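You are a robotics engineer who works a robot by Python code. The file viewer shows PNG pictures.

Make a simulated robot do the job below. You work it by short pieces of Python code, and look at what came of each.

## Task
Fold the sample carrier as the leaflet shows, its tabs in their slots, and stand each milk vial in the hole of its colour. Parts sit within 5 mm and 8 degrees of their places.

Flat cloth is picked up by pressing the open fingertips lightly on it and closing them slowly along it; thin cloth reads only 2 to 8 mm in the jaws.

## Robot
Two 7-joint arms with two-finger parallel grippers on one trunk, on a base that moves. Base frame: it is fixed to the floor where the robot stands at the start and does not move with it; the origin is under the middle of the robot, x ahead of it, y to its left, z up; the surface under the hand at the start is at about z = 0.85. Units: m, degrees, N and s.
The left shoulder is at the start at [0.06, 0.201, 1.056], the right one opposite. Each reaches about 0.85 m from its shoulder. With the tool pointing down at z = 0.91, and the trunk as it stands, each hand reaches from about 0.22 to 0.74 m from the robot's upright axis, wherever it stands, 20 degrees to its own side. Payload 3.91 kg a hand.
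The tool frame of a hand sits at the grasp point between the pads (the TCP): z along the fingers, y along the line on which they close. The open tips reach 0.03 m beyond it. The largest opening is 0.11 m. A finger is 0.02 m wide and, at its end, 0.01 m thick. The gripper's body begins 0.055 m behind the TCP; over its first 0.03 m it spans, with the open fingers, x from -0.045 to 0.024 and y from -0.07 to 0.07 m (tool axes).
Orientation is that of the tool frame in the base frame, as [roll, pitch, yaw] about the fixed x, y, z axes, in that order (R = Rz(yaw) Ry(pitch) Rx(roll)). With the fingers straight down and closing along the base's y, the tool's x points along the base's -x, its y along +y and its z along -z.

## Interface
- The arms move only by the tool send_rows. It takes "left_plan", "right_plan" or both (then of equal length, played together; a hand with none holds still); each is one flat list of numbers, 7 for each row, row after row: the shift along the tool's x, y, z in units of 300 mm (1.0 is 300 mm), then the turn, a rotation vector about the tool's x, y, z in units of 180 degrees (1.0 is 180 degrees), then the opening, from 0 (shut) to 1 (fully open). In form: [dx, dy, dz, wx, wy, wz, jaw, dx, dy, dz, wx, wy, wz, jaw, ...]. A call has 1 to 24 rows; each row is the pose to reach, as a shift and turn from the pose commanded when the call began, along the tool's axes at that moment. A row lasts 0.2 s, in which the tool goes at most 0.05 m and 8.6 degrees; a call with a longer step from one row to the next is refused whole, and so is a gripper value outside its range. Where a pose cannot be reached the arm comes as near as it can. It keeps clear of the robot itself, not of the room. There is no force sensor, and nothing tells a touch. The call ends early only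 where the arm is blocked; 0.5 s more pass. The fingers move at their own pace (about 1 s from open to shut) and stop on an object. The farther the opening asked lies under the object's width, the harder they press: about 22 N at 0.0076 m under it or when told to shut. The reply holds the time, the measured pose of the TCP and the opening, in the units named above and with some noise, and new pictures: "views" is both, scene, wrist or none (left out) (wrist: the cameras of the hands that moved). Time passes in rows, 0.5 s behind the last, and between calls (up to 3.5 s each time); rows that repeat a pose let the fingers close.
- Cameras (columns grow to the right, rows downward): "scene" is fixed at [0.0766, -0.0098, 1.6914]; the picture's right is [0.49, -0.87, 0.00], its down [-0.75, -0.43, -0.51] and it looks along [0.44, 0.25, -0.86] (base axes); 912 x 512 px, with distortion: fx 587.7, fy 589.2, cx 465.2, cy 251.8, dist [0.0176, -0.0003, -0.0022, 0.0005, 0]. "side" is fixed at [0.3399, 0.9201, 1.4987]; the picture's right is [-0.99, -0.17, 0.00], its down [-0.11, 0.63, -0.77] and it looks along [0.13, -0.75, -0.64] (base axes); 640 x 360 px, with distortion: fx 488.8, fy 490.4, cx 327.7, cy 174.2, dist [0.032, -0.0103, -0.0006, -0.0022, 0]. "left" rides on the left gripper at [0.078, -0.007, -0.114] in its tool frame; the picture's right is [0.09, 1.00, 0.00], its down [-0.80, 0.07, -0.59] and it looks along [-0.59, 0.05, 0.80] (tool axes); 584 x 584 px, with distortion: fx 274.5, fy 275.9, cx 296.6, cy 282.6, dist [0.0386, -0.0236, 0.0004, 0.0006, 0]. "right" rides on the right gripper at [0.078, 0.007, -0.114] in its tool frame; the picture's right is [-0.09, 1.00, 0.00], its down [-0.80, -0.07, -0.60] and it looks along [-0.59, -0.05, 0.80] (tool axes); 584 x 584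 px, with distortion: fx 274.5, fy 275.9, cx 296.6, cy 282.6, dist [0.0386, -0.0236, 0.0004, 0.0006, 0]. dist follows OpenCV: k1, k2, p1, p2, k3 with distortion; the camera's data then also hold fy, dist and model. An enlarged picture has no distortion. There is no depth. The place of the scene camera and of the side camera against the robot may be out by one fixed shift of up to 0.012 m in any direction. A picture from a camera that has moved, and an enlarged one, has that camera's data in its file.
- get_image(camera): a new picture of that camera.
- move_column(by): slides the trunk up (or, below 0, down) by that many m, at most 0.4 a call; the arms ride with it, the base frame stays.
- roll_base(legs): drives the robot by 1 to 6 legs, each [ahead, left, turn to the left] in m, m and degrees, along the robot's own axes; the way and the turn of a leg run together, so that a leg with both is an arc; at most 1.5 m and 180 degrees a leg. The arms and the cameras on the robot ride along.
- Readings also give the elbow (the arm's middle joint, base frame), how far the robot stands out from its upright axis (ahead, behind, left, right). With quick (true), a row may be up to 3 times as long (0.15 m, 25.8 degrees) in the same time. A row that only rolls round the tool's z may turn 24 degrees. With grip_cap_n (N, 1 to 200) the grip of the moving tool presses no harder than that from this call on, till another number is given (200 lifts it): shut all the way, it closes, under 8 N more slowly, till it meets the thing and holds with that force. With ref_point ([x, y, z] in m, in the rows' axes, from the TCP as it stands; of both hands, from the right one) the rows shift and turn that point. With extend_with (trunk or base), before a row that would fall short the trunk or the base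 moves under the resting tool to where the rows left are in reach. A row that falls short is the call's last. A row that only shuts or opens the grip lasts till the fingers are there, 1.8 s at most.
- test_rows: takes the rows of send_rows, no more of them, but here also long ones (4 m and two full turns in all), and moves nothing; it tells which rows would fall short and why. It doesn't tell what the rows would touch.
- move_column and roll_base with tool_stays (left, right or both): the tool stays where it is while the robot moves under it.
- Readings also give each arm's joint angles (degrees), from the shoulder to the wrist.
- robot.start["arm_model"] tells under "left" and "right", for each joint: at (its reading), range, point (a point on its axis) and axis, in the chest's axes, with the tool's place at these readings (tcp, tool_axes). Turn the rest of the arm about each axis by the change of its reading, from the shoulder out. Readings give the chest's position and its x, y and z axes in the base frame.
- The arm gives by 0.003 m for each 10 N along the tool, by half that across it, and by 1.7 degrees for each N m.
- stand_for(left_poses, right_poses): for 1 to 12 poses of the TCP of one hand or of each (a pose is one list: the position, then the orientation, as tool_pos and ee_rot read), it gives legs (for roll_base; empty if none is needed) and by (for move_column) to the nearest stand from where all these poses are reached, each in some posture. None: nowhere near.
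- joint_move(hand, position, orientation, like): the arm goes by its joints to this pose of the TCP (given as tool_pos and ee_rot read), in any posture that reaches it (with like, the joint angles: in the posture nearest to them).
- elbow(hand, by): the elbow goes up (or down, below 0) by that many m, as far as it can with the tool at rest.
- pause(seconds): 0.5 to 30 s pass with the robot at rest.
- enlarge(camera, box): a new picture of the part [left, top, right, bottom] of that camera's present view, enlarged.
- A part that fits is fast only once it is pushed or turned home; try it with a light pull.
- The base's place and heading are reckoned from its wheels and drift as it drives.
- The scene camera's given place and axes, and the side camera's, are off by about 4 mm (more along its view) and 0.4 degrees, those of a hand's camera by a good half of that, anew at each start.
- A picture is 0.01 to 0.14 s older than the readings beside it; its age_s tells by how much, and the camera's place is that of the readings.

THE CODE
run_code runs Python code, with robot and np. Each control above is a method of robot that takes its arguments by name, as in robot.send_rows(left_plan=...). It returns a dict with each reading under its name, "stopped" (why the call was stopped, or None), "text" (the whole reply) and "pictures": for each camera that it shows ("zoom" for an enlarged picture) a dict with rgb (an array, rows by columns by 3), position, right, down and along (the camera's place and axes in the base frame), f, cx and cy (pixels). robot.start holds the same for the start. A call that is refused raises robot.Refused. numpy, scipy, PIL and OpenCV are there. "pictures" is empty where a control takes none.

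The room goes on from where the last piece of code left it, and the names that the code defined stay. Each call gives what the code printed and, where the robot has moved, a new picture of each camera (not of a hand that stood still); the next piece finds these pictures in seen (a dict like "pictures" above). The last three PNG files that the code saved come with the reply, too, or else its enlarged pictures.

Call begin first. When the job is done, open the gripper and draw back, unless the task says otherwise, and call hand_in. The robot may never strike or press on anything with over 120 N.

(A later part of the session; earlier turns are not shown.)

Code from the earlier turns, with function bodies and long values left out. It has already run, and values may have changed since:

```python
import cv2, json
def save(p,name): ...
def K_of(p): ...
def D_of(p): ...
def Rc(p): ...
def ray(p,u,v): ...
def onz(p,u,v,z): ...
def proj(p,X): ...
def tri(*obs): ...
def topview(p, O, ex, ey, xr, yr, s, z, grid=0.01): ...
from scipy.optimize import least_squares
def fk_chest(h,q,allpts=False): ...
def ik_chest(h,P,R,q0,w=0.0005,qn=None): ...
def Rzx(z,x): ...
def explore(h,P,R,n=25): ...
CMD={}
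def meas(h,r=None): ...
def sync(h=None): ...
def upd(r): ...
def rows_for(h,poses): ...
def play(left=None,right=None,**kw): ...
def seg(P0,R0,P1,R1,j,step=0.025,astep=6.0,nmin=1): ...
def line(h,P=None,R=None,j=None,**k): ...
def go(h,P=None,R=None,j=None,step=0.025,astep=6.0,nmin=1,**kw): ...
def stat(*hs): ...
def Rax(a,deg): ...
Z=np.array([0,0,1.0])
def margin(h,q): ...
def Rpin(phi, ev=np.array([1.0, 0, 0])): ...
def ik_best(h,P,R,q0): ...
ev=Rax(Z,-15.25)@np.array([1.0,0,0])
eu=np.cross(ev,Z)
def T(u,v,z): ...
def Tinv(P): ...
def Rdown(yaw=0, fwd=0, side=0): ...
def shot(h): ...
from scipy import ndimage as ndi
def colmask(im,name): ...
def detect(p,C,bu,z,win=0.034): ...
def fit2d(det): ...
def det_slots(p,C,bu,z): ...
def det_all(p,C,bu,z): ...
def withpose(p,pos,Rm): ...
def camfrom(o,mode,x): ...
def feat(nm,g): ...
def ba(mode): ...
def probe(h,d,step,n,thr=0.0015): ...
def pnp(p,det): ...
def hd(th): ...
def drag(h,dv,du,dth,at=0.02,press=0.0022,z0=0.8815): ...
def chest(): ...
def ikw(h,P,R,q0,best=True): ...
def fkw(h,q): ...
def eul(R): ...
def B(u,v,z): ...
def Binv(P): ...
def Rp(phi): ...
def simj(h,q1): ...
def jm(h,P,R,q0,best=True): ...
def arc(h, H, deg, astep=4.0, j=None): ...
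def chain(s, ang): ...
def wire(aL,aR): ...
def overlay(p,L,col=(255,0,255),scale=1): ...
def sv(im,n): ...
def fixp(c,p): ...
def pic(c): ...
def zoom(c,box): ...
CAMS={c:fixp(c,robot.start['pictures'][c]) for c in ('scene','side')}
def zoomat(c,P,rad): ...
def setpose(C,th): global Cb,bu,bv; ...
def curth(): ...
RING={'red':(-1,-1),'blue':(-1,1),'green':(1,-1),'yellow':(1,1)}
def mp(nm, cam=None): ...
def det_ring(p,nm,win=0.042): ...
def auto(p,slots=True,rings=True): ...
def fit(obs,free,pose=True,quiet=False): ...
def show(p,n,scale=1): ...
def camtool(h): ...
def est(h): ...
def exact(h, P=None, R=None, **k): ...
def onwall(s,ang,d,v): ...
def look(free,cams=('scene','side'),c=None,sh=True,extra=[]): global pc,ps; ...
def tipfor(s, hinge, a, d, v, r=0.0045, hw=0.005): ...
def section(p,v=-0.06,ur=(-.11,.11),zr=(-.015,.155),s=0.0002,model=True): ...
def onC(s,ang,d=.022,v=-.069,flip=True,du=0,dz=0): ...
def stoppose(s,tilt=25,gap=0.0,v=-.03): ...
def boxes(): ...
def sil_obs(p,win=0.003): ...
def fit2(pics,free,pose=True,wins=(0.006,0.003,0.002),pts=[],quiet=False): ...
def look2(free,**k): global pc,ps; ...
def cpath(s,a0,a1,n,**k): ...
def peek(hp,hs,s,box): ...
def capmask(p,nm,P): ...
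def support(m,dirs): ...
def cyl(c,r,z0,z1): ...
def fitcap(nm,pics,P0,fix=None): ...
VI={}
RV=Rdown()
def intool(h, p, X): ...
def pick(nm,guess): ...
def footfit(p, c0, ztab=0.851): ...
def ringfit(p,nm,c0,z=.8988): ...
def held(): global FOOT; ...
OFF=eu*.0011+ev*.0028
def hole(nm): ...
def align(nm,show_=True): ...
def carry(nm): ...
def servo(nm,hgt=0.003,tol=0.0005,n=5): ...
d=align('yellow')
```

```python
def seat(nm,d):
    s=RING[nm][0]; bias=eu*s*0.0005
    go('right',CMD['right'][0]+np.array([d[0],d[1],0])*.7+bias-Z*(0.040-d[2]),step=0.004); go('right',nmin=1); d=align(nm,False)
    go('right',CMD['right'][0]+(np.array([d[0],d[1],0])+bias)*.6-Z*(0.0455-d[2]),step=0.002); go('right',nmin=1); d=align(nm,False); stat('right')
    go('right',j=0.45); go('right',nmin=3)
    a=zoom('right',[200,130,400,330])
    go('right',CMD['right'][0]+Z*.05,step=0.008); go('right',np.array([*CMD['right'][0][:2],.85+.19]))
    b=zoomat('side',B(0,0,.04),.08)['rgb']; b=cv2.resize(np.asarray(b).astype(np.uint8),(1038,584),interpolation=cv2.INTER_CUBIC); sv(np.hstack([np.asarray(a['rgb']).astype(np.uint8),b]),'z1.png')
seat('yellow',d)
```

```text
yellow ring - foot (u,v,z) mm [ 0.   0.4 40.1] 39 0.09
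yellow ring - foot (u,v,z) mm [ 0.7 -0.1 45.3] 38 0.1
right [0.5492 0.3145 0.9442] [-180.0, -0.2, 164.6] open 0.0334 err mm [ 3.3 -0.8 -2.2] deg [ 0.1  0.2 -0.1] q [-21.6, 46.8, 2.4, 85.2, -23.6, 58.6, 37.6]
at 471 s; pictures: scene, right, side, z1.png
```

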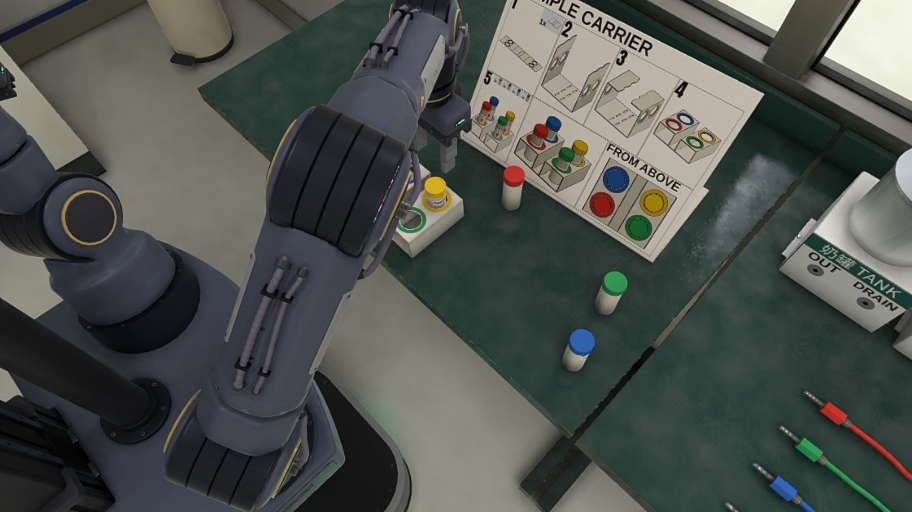

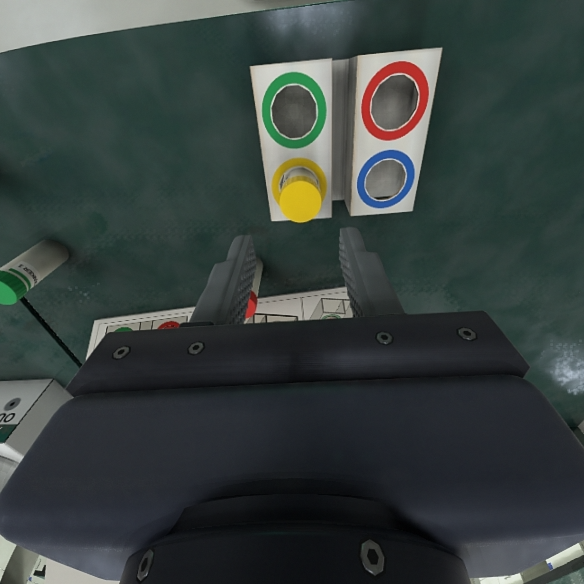

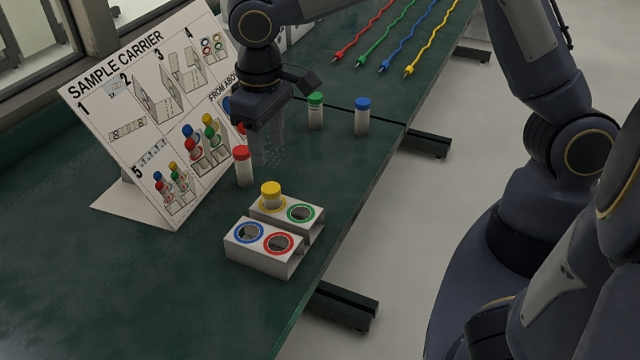

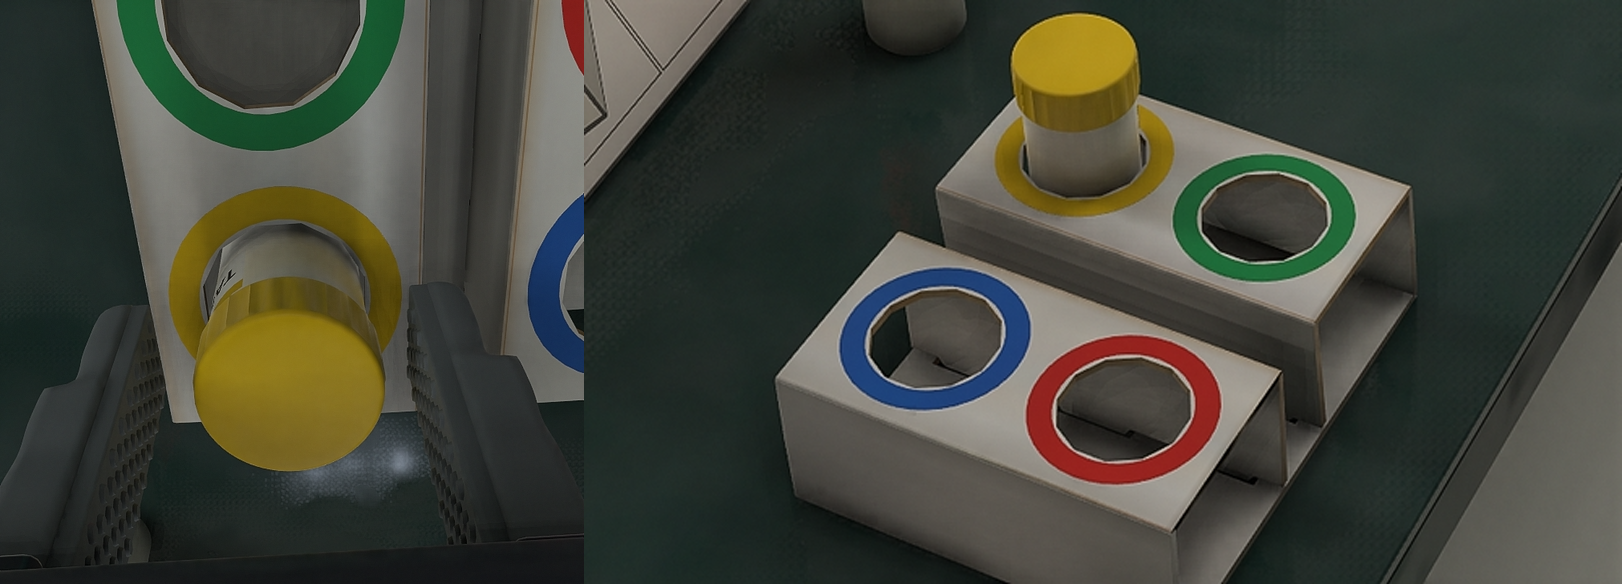

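```python
sync('right')
pick('green',VI['green'][:3]+eu*.004+ev*.0049); import shutil; shutil.copy('z1.png','z2.png')
held(); carry('green'); d=servo('green')
```

```text
green cap in tool [ 3.4  0.8 49.9] 0.6
green cap in tool [-0.7  0.4 38.2] 0.7
right [ 0.5352 -0.0049  0.9414] [179.7, -0.1, 164.7] open 0.0334 err mm [ 2.8 -2.8 -1.5] deg [ 0.3  0.  -0.1] q [11.1, 43.5, -0.9, 68.7, -20.7, 65.1, -3.6]
foot in tool [ 0.5 -1.  92.3] r 16.05 0.02
right [0.4971 0.3321 1.0004] [179.8, 0.0, 164.7] open 0.0334 err mm [ 0.6  0.4 -1.9] deg [ 0.2 -0.1 -0. ] q [-24.6, 36.0, 5.3, 93.7, -23.0, 62.5, 41.9]
green ring - foot (u,v,z) mm [ 1.2 -2.8 -9.7] 39 0.09
green ring - foot (u,v,z) mm [-0.7 -0.9 -3.3] 26 0.11
green ring - foot (u,v,z) mm [ 0.6  0.4 -3.2] 30 0.1
green ring - foot (u,v,z) mm [ 0.6  0.4 -3.2] 36 0.1
green ring - foot (u,v,z) mm [ 0.1 -0.7 -3.1] 38 0.05
green ring - foot (u,v,z) mm [-0.1  1.  -3.4] 34 0.09
at 495 s; pictures: scene, right, side, z2.png, z1.png
```

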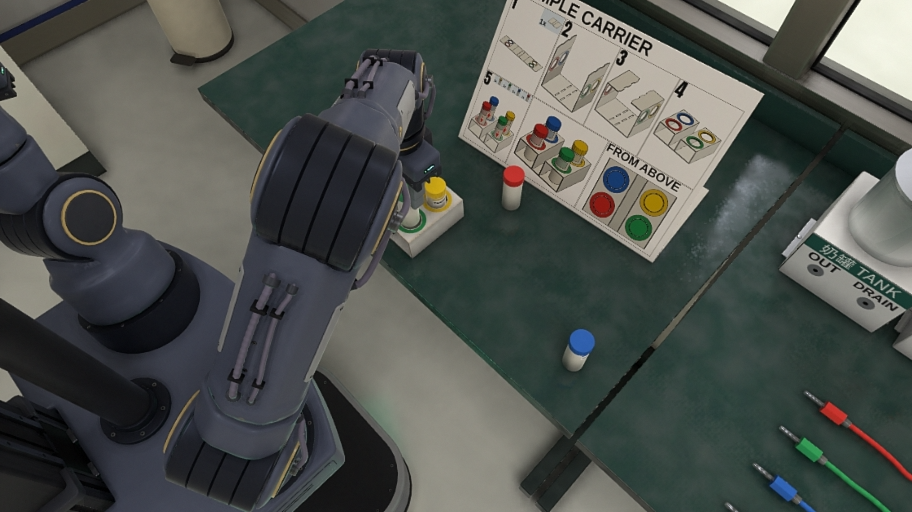

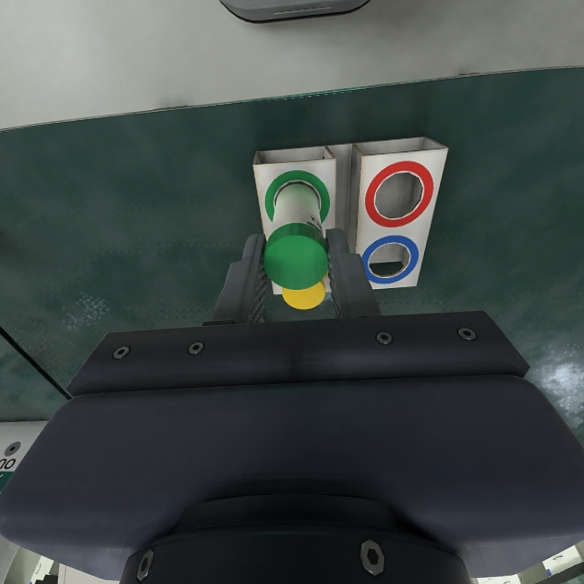

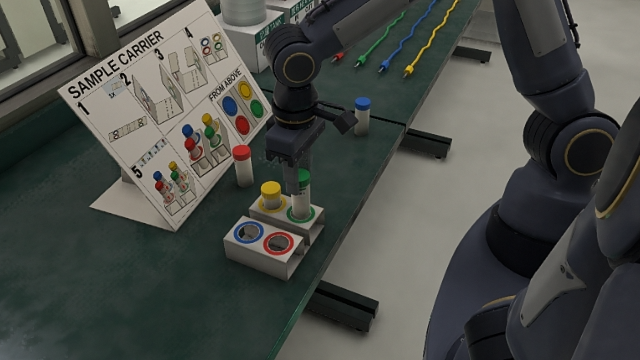

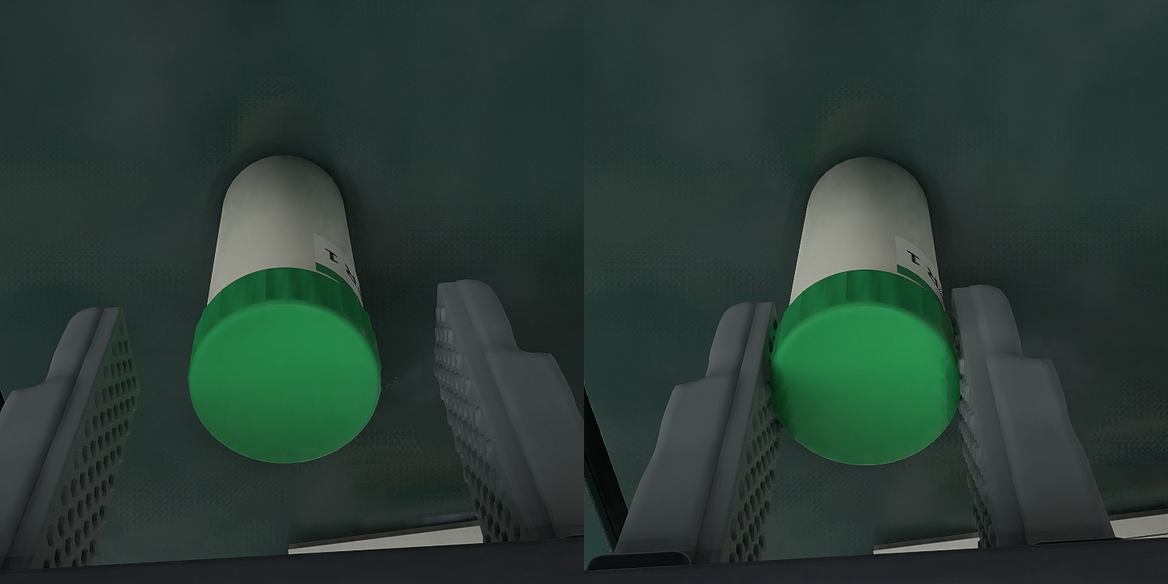

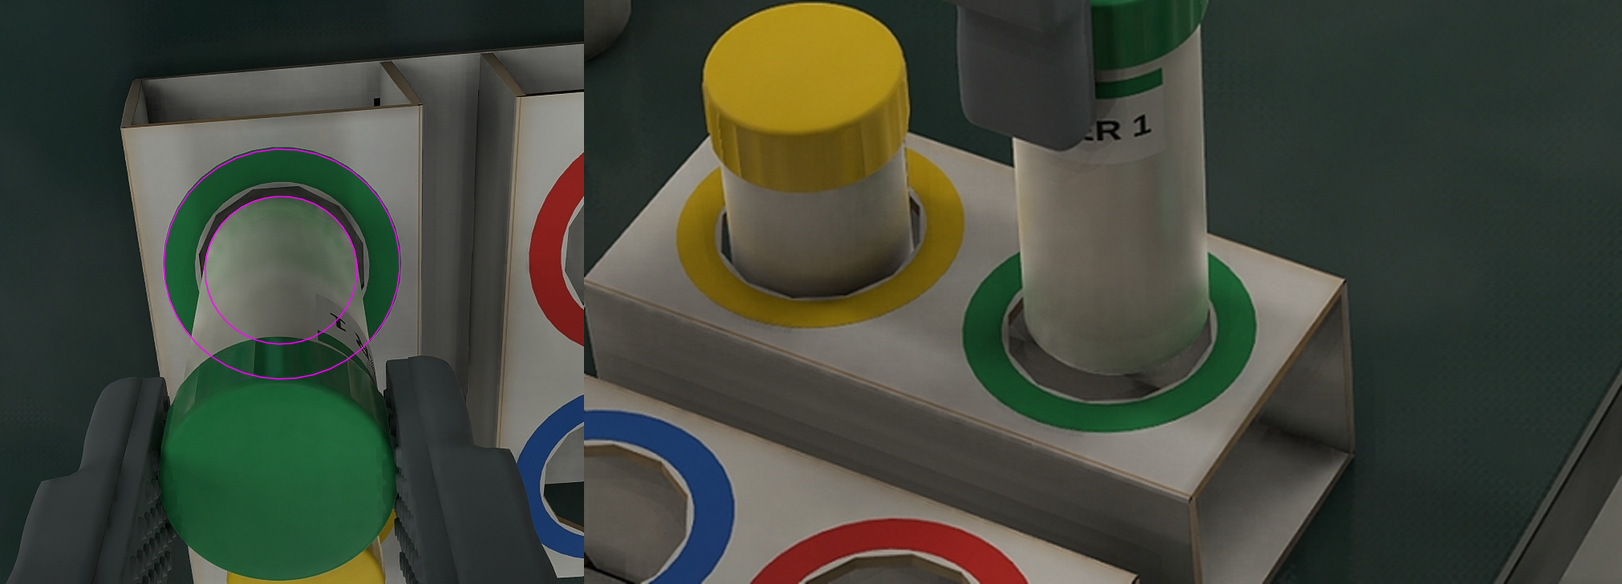

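```python
_cm=colmask
def colmask(im,name):
    if name!='green': return _cm(im,name)
    hsv=cv2.cvtColor(im,cv2.COLOR_RGB2HSV).astype(int); H,S_,V=hsv[...,0],hsv[...,1],hsv[...,2]
    return (H>60)&(H<82)&(S_>110)&(V>50)
go('right',CMD['right'][0]+ev*.0005-Z*.001,nmin=1); go('right',nmin=1); d=align('green',False)
if np.linalg.norm(d[:2])<.0011:
    go('right',CMD['right'][0]-Z*.007,step=0.002); go('right',nmin=1); stat('right')
d=align('green')
```

```text
green ring - foot (u,v,z) mm [-0.7 -0.4 -2.4] 43 0.03
right [0.4964 0.3302 0.9854] [179.8, -0.1, 164.7] open 0.0334 err mm [ 2.9 -0.7 -2.6] deg [ 0.2  0.  -0.1] q [-24.3, 36.8, 4.8, 95.3, -23.5, 60.0, 42.3]
green ring - foot (u,v,z) mm [-0.5 -1.1  5.1] 43 0.09
at 497 s; pictures: scene, right, side, z1.png
```

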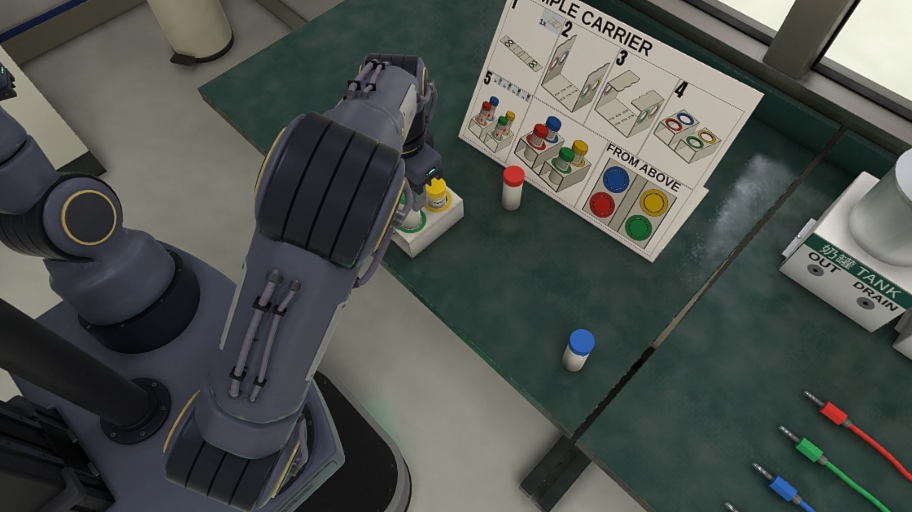

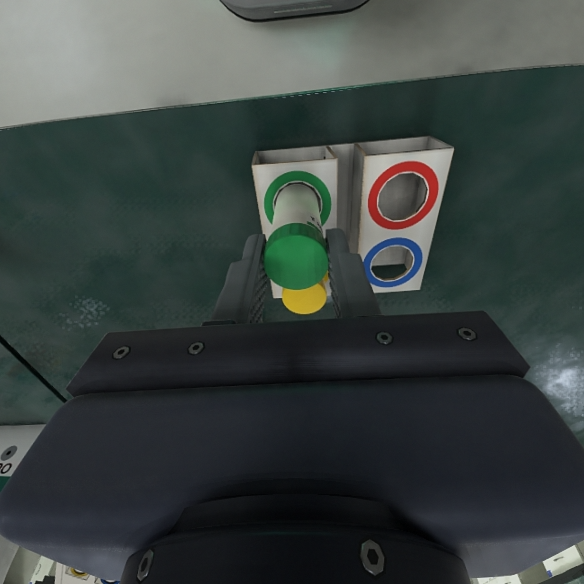

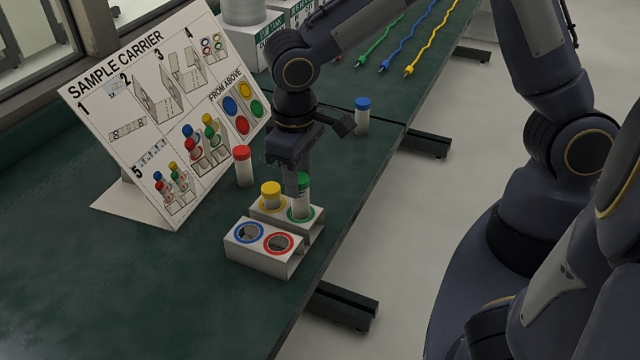

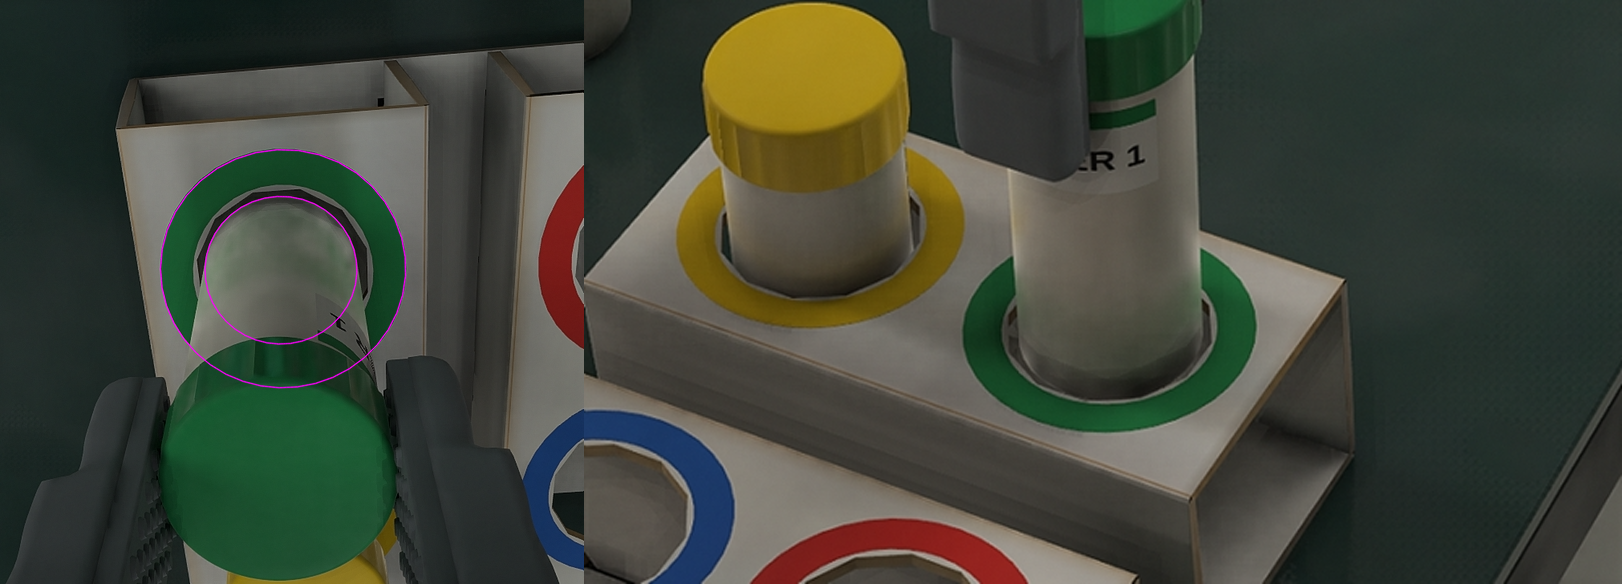

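```python
def seat(nm,d,b=0.0008):
    s=RING[nm][0]; bias=eu*s*b
    go('right',CMD['right'][0]+(np.array([d[0],d[1],0])+bias)*.7-Z*(0.040-d[2]),step=0.004); go('right',nmin=1); d=align(nm,False)
    go('right',CMD['right'][0]+(np.array([d[0],d[1],0])+bias)*.7-Z*(0.0455-d[2]),step=0.002); go('right',nmin=1); d=align(nm,False); stat('right')
    go('right',j=0.45); go('right',nmin=3)
    a=zoom('right',[200,130,400,330])
    go('right',CMD['right'][0]+Z*.05,step=0.008); go('right',np.array([*CMD['right'][0][:2],.85+.19]))
    b=zoomat('side',B(0,0,.04),.08)['rgb']; b=cv2.resize(np.asarray(b).astype(np.uint8),(1038,584),interpolation=cv2.INTER_CUBIC); sv(np.hstack([np.asarray(a['rgb']).astype(np.uint8),b]),'z3.png')
seat('green',d)
sync('right')
pick('blue',VI['blue'][:3]+eu*.0036+ev*.0038); shutil.copy('z1.png','z2.png')
held(); carry('blue'); d=servo('blue',hgt=0.0025,tol=0.0007)
```

```text
green ring - foot (u,v,z) mm [-1.  -0.7 40.9] 41 0.11
green ring - foot (u,v,z) mm [ 0.1  0.4 44.1] 39 0.1
right [0.4948 0.3313 0.947 ] [179.8, 0.0, 164.7] open 0.0334 err mm [ 2.5  0.1 -1.5] deg [ 0.2 -0.1 -0. ] q [-23.7, 40.4, 3.5, 98.0, -25.0, 53.7, 43.5]
blue cap in tool [ 1.5  1.1 48.2] 0.6
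blue cap in tool [-0.4 -0.7 39.4] 0.4
right [ 0.4246 -0.0007  0.9435] [179.9, 0.5, 164.7] open 0.0331 err mm [-0.2 -2.2  0.1] deg [-0.  -0.5 -0. ] q [12.4, 27.7, -7.1, 94.1, -19.6, 53.1, -7.7]
foot in tool [-0.5  0.4 92.7] r 15.99 0.04
right [0.574  0.3913 1.0024] [-180.0, 0.3, 164.7] open 0.0331 err mm [ 2.6  1.1 -0.3] deg [-0.1 -0.3 -0. ] q [-30.1, 50.4, 4.7, 71.9, -21.8, 70.4, 42.8]
blue ring - foot (u,v,z) mm [  2.9  -3.4 -10.3] 43 0.02
blue ring - foot (u,v,z) mm [-0.3  0.5 -4.9] 43 0.09
blue ring - foot (u,v,z) mm [ 0.   0.1 -2.6] 43 0.03
blue ring - foot (u,v,z) mm [ 0.   0.1 -2.6] 43 0.11
at 526 s; pictures: scene, right, side, z3.png, z2.png, z1.png
```

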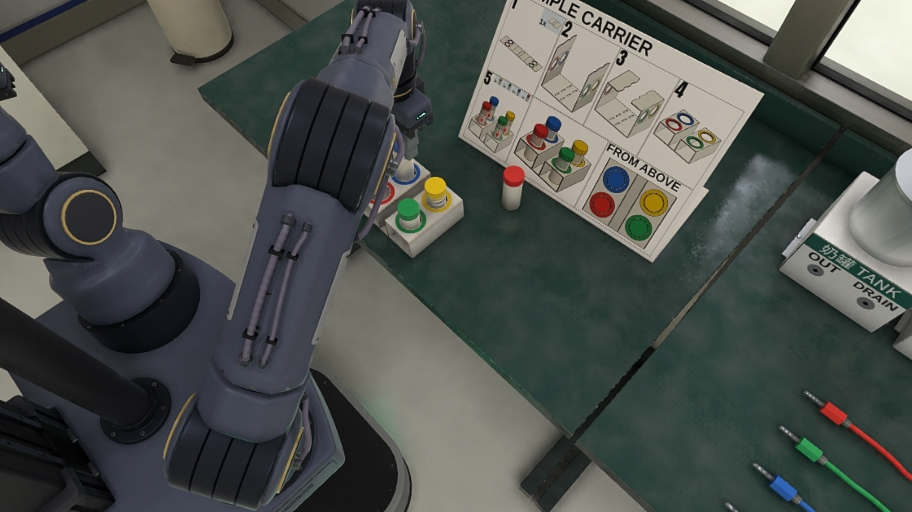

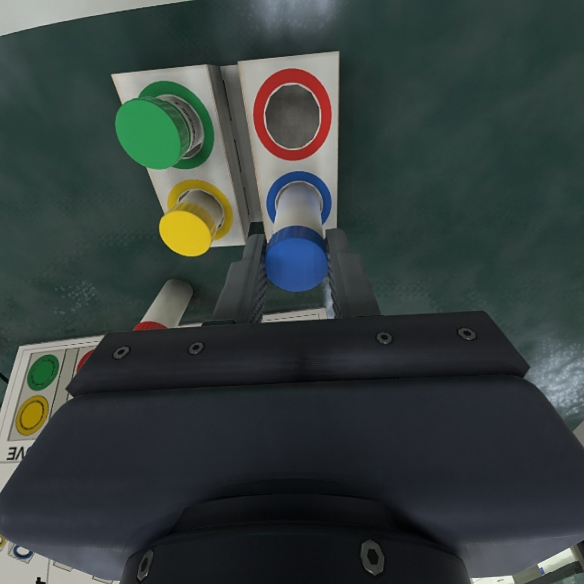

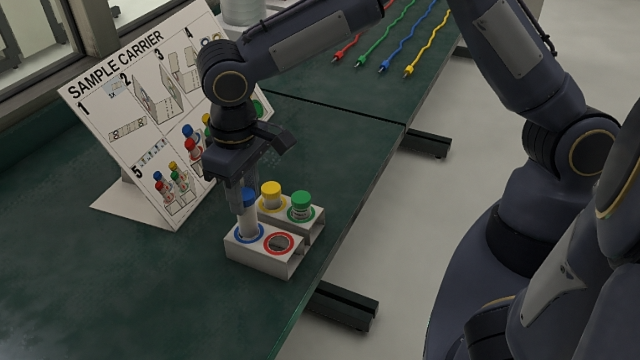

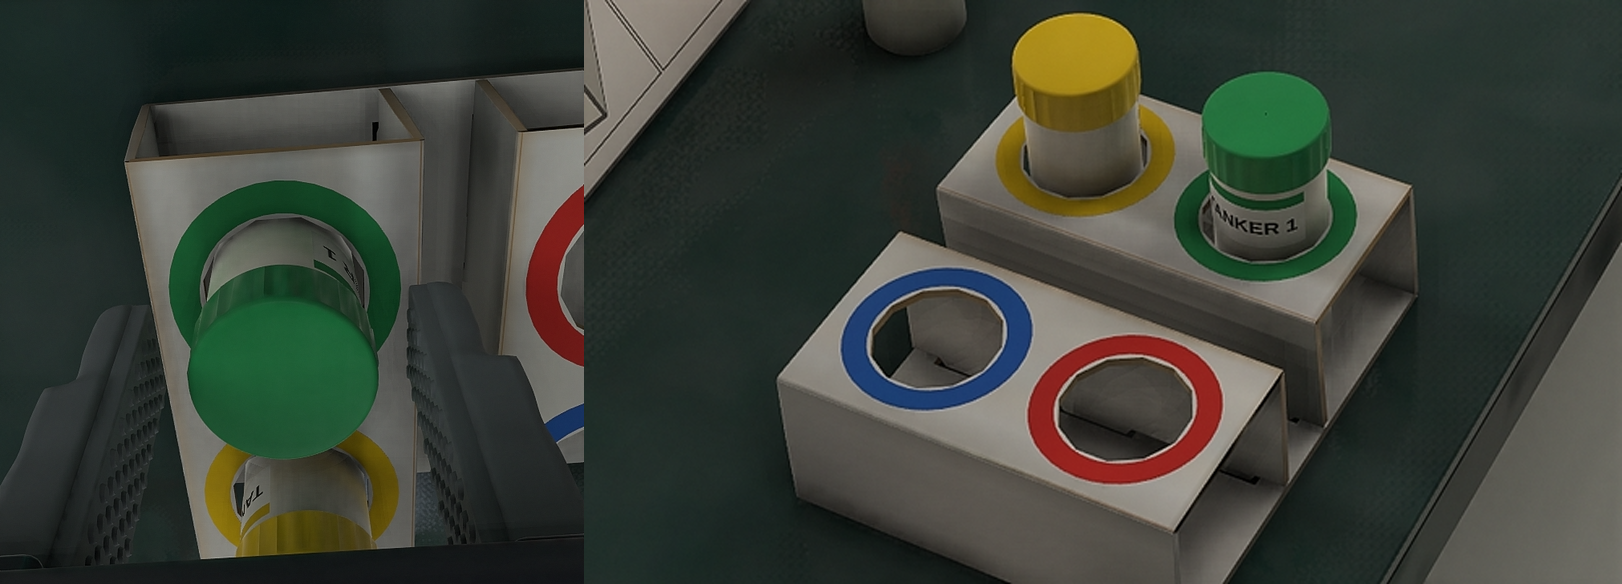

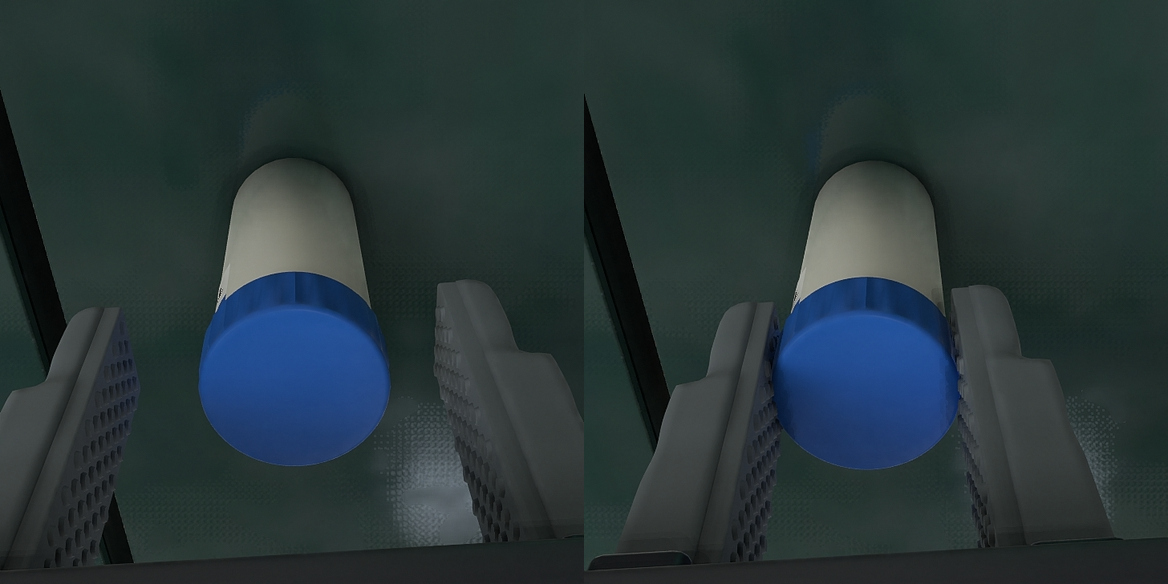

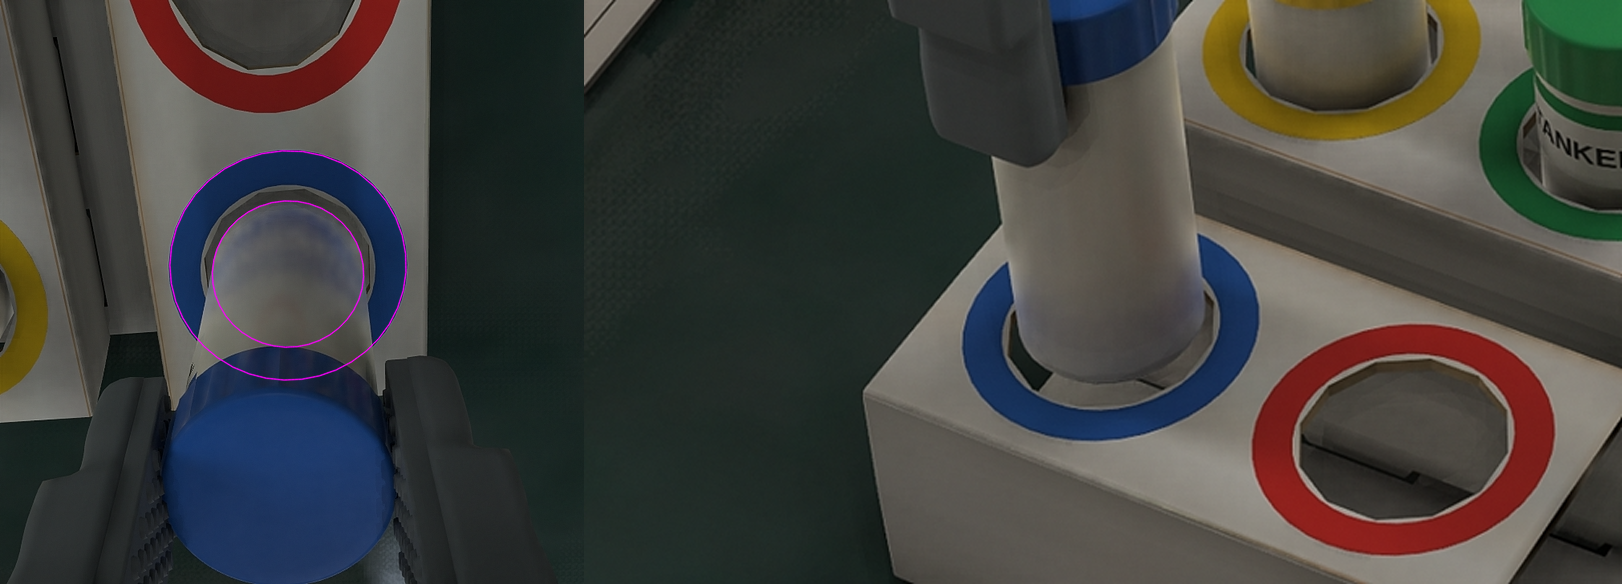

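```python
go('right',CMD['right'][0]-Z*.0075,step=0.002); go('right',nmin=1); stat('right'); d=align('blue'); shutil.copy('z1.png','z2.png')
assert d[2]>0.0035
seat('blue',d,b=0.0005)
print([Tinv(onz(CAMS['scene'],*uv,.85)).round(3) for uv in ((460,137),(653,261))], Tinv(tri((CAMS['scene'],764,95),(CAMS['side'],203,0))[0]))
print(robot.test_rows(right_plan=rows_for('right',[(T(.085,.241,.205),RV,.5),(T(.085,.241,.09),RV,.5)]))['text'])
```

```text
right [0.5692 0.3896 0.9863] [-180.0, 0.3, 164.7] open 0.0331 err mm [ 0.8  0.9 -0.3] deg [-0.1 -0.3 -0. ] q [-29.6, 50.7, 4.3, 74.5, -22.1, 67.5, 43.2]
blue ring - foot (u,v,z) mm [-0.1  0.4  5.2] 43 0.01
blue ring - foot (u,v,z) mm [ 0.3  0.3 40. ] 40 0.08
blue ring - foot (u,v,z) mm [-0.6 -0.9 45.7] 39 0.03
right [0.5697 0.3894 0.9462] [-179.9, 0.3, 164.7] open 0.0331 err mm [ 0.6  0.3 -0.1] deg [-0.2 -0.3 -0.1] q [-28.7, 53.8, 3.4, 76.6, -22.9, 62.1, 43.7]
[array([-0.088,  0.282,  0.   ]), array([ 0.327,  0.318, -0.   ])] [0.3166 0.4624 0.2574]
every row is in reach
at 535 s; pictures: scene, right, side, z1.png, z2.png, z3.png
```

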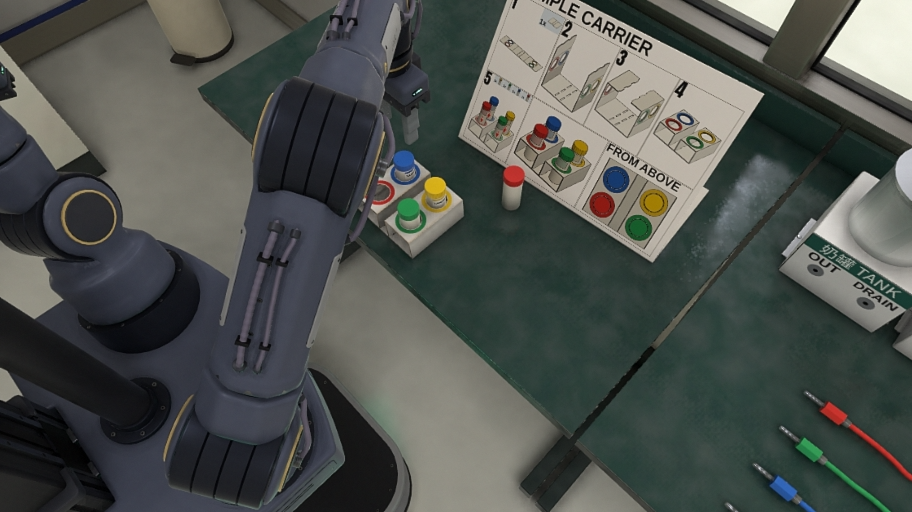

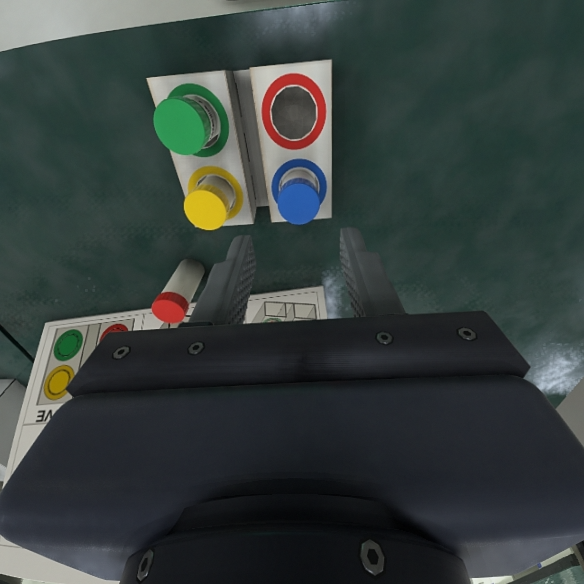

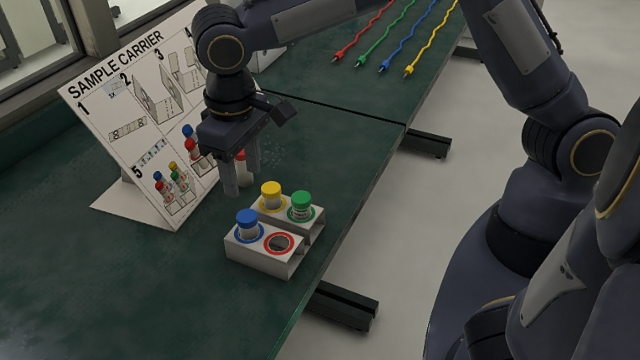

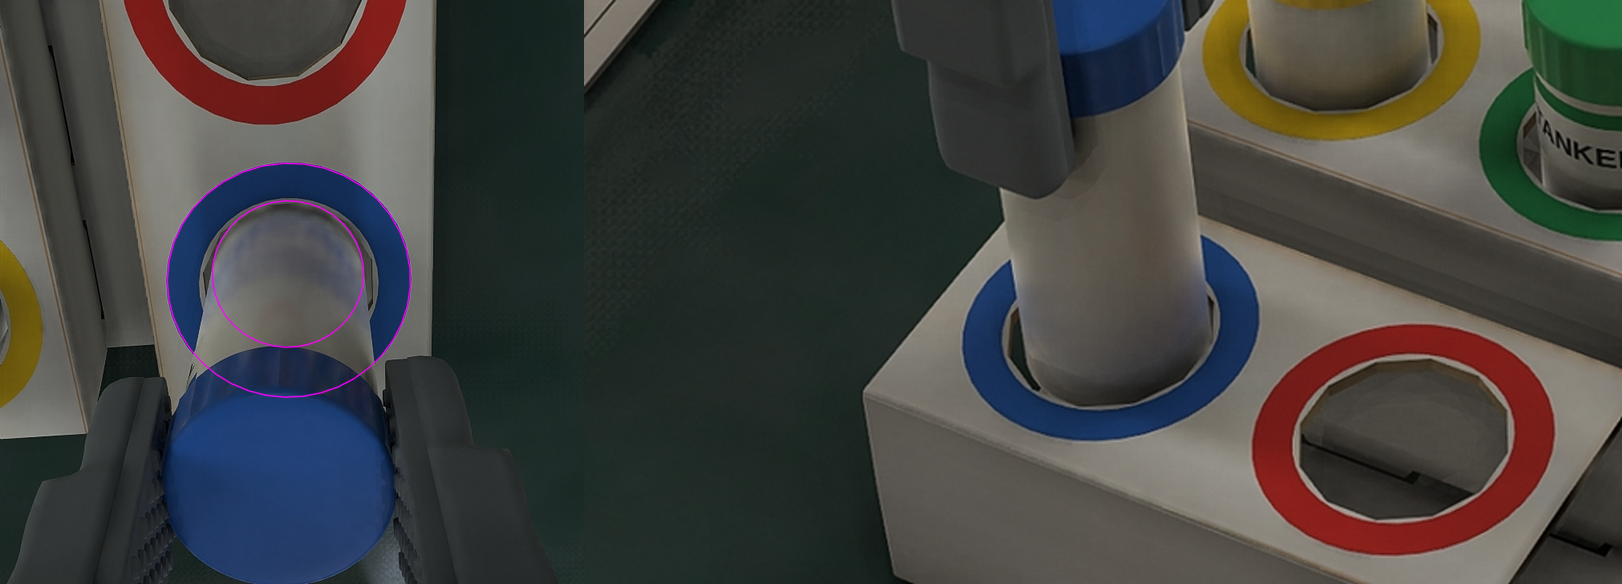

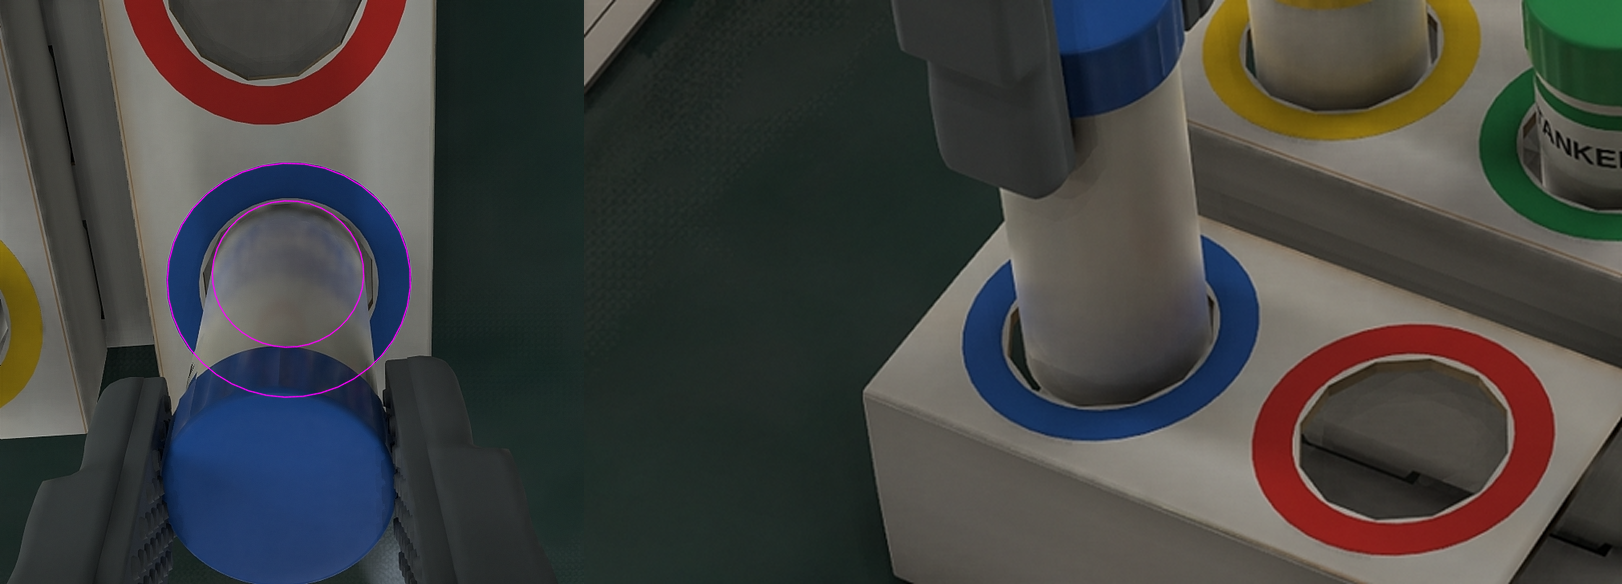

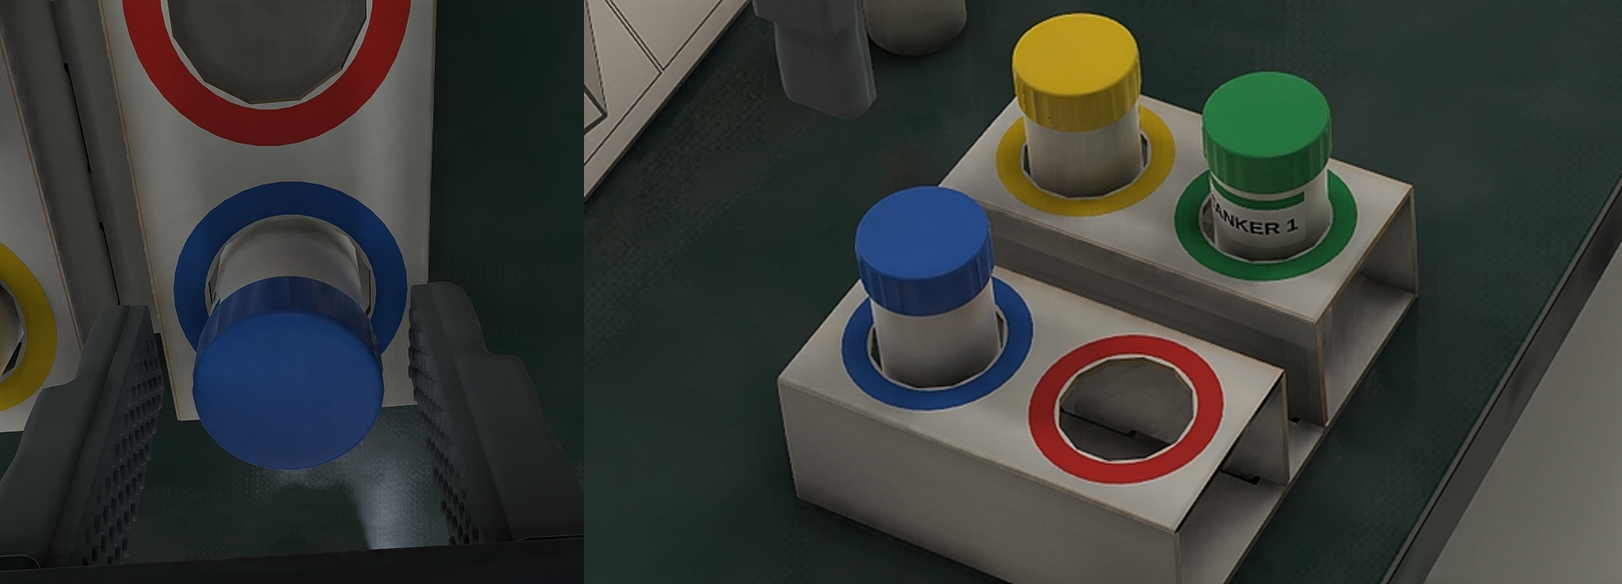

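```python
print(VI)
print(CMD)
r=robot.get_image(camera='scene')
print(r['text'])
from PIL import Image
Image.fromarray(r['pictures']['scene']['rgb']).save('z1.png')
r=robot.get_image(camera='side')
Image.fromarray(r['pictures']['side']['rgb']).save('z2.png')
```

```text
{'red': array([0.6325, 0.2197, 0.934 , 0.0176, 0.0124]), 'yellow': array([0.454 , 0.0789, 0.9343, 0.0178, 0.0128]), 'blue': array([0.4226, 0.0057, 0.9346, 0.0177, 0.0123]), 'green': array([0.5308, 0.0007, 0.9337, 0.0176, 0.011 ])}
{'left': (array([0.2833, 0.9804, 0.97  ]), array([[-0.5771, -0.8166,  0.    ],
       [-0.8166,  0.5771, -0.    ],
       [-0.    , -0.    , -1.    ]])), 'right': (array([0.5691, 0.3891, 1.04  ]), array([[-0.9648,  0.263 ,  0.    ],
       [ 0.263 ,  0.9648, -0.    ],
       [ 0.    ,  0.    , -1.    ]]))}
taken
at 535 s; pictures: z1.png, z2.png
```

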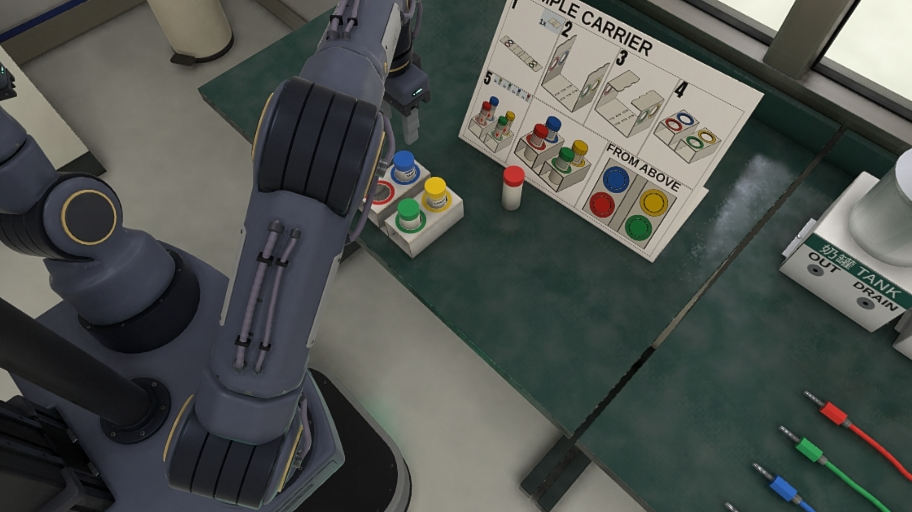

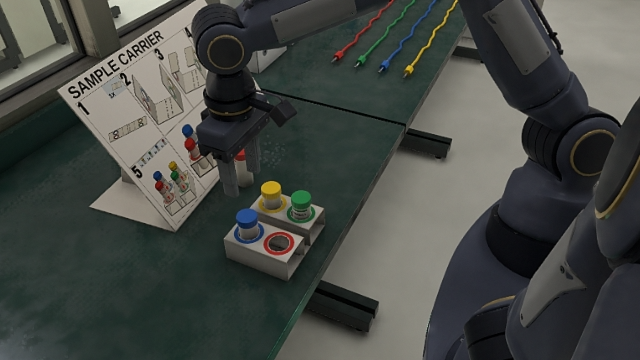

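```python
sync('right')
pick('red',VI['red'][:3]+eu*.002+ev*.0035); shutil.copy('z1.png','z2.png')
```

```text
red cap in tool [ 3.  -0.4 49.8] 0.7
red cap in tool [-0.6 -0.9 38.1] 0.6
right [0.6371 0.217  0.9406] [179.9, -0.1, 164.7] open 0.0324 err mm [ 4.1  1.1 -2.5] deg [ 0.1  0.1 -0.1] q [-10.9, 56.9, 2.7, 59.8, -23.1, 69.5, 21.7]
at 544 s; pictures: scene, right, side, z1.png, z2.png
```

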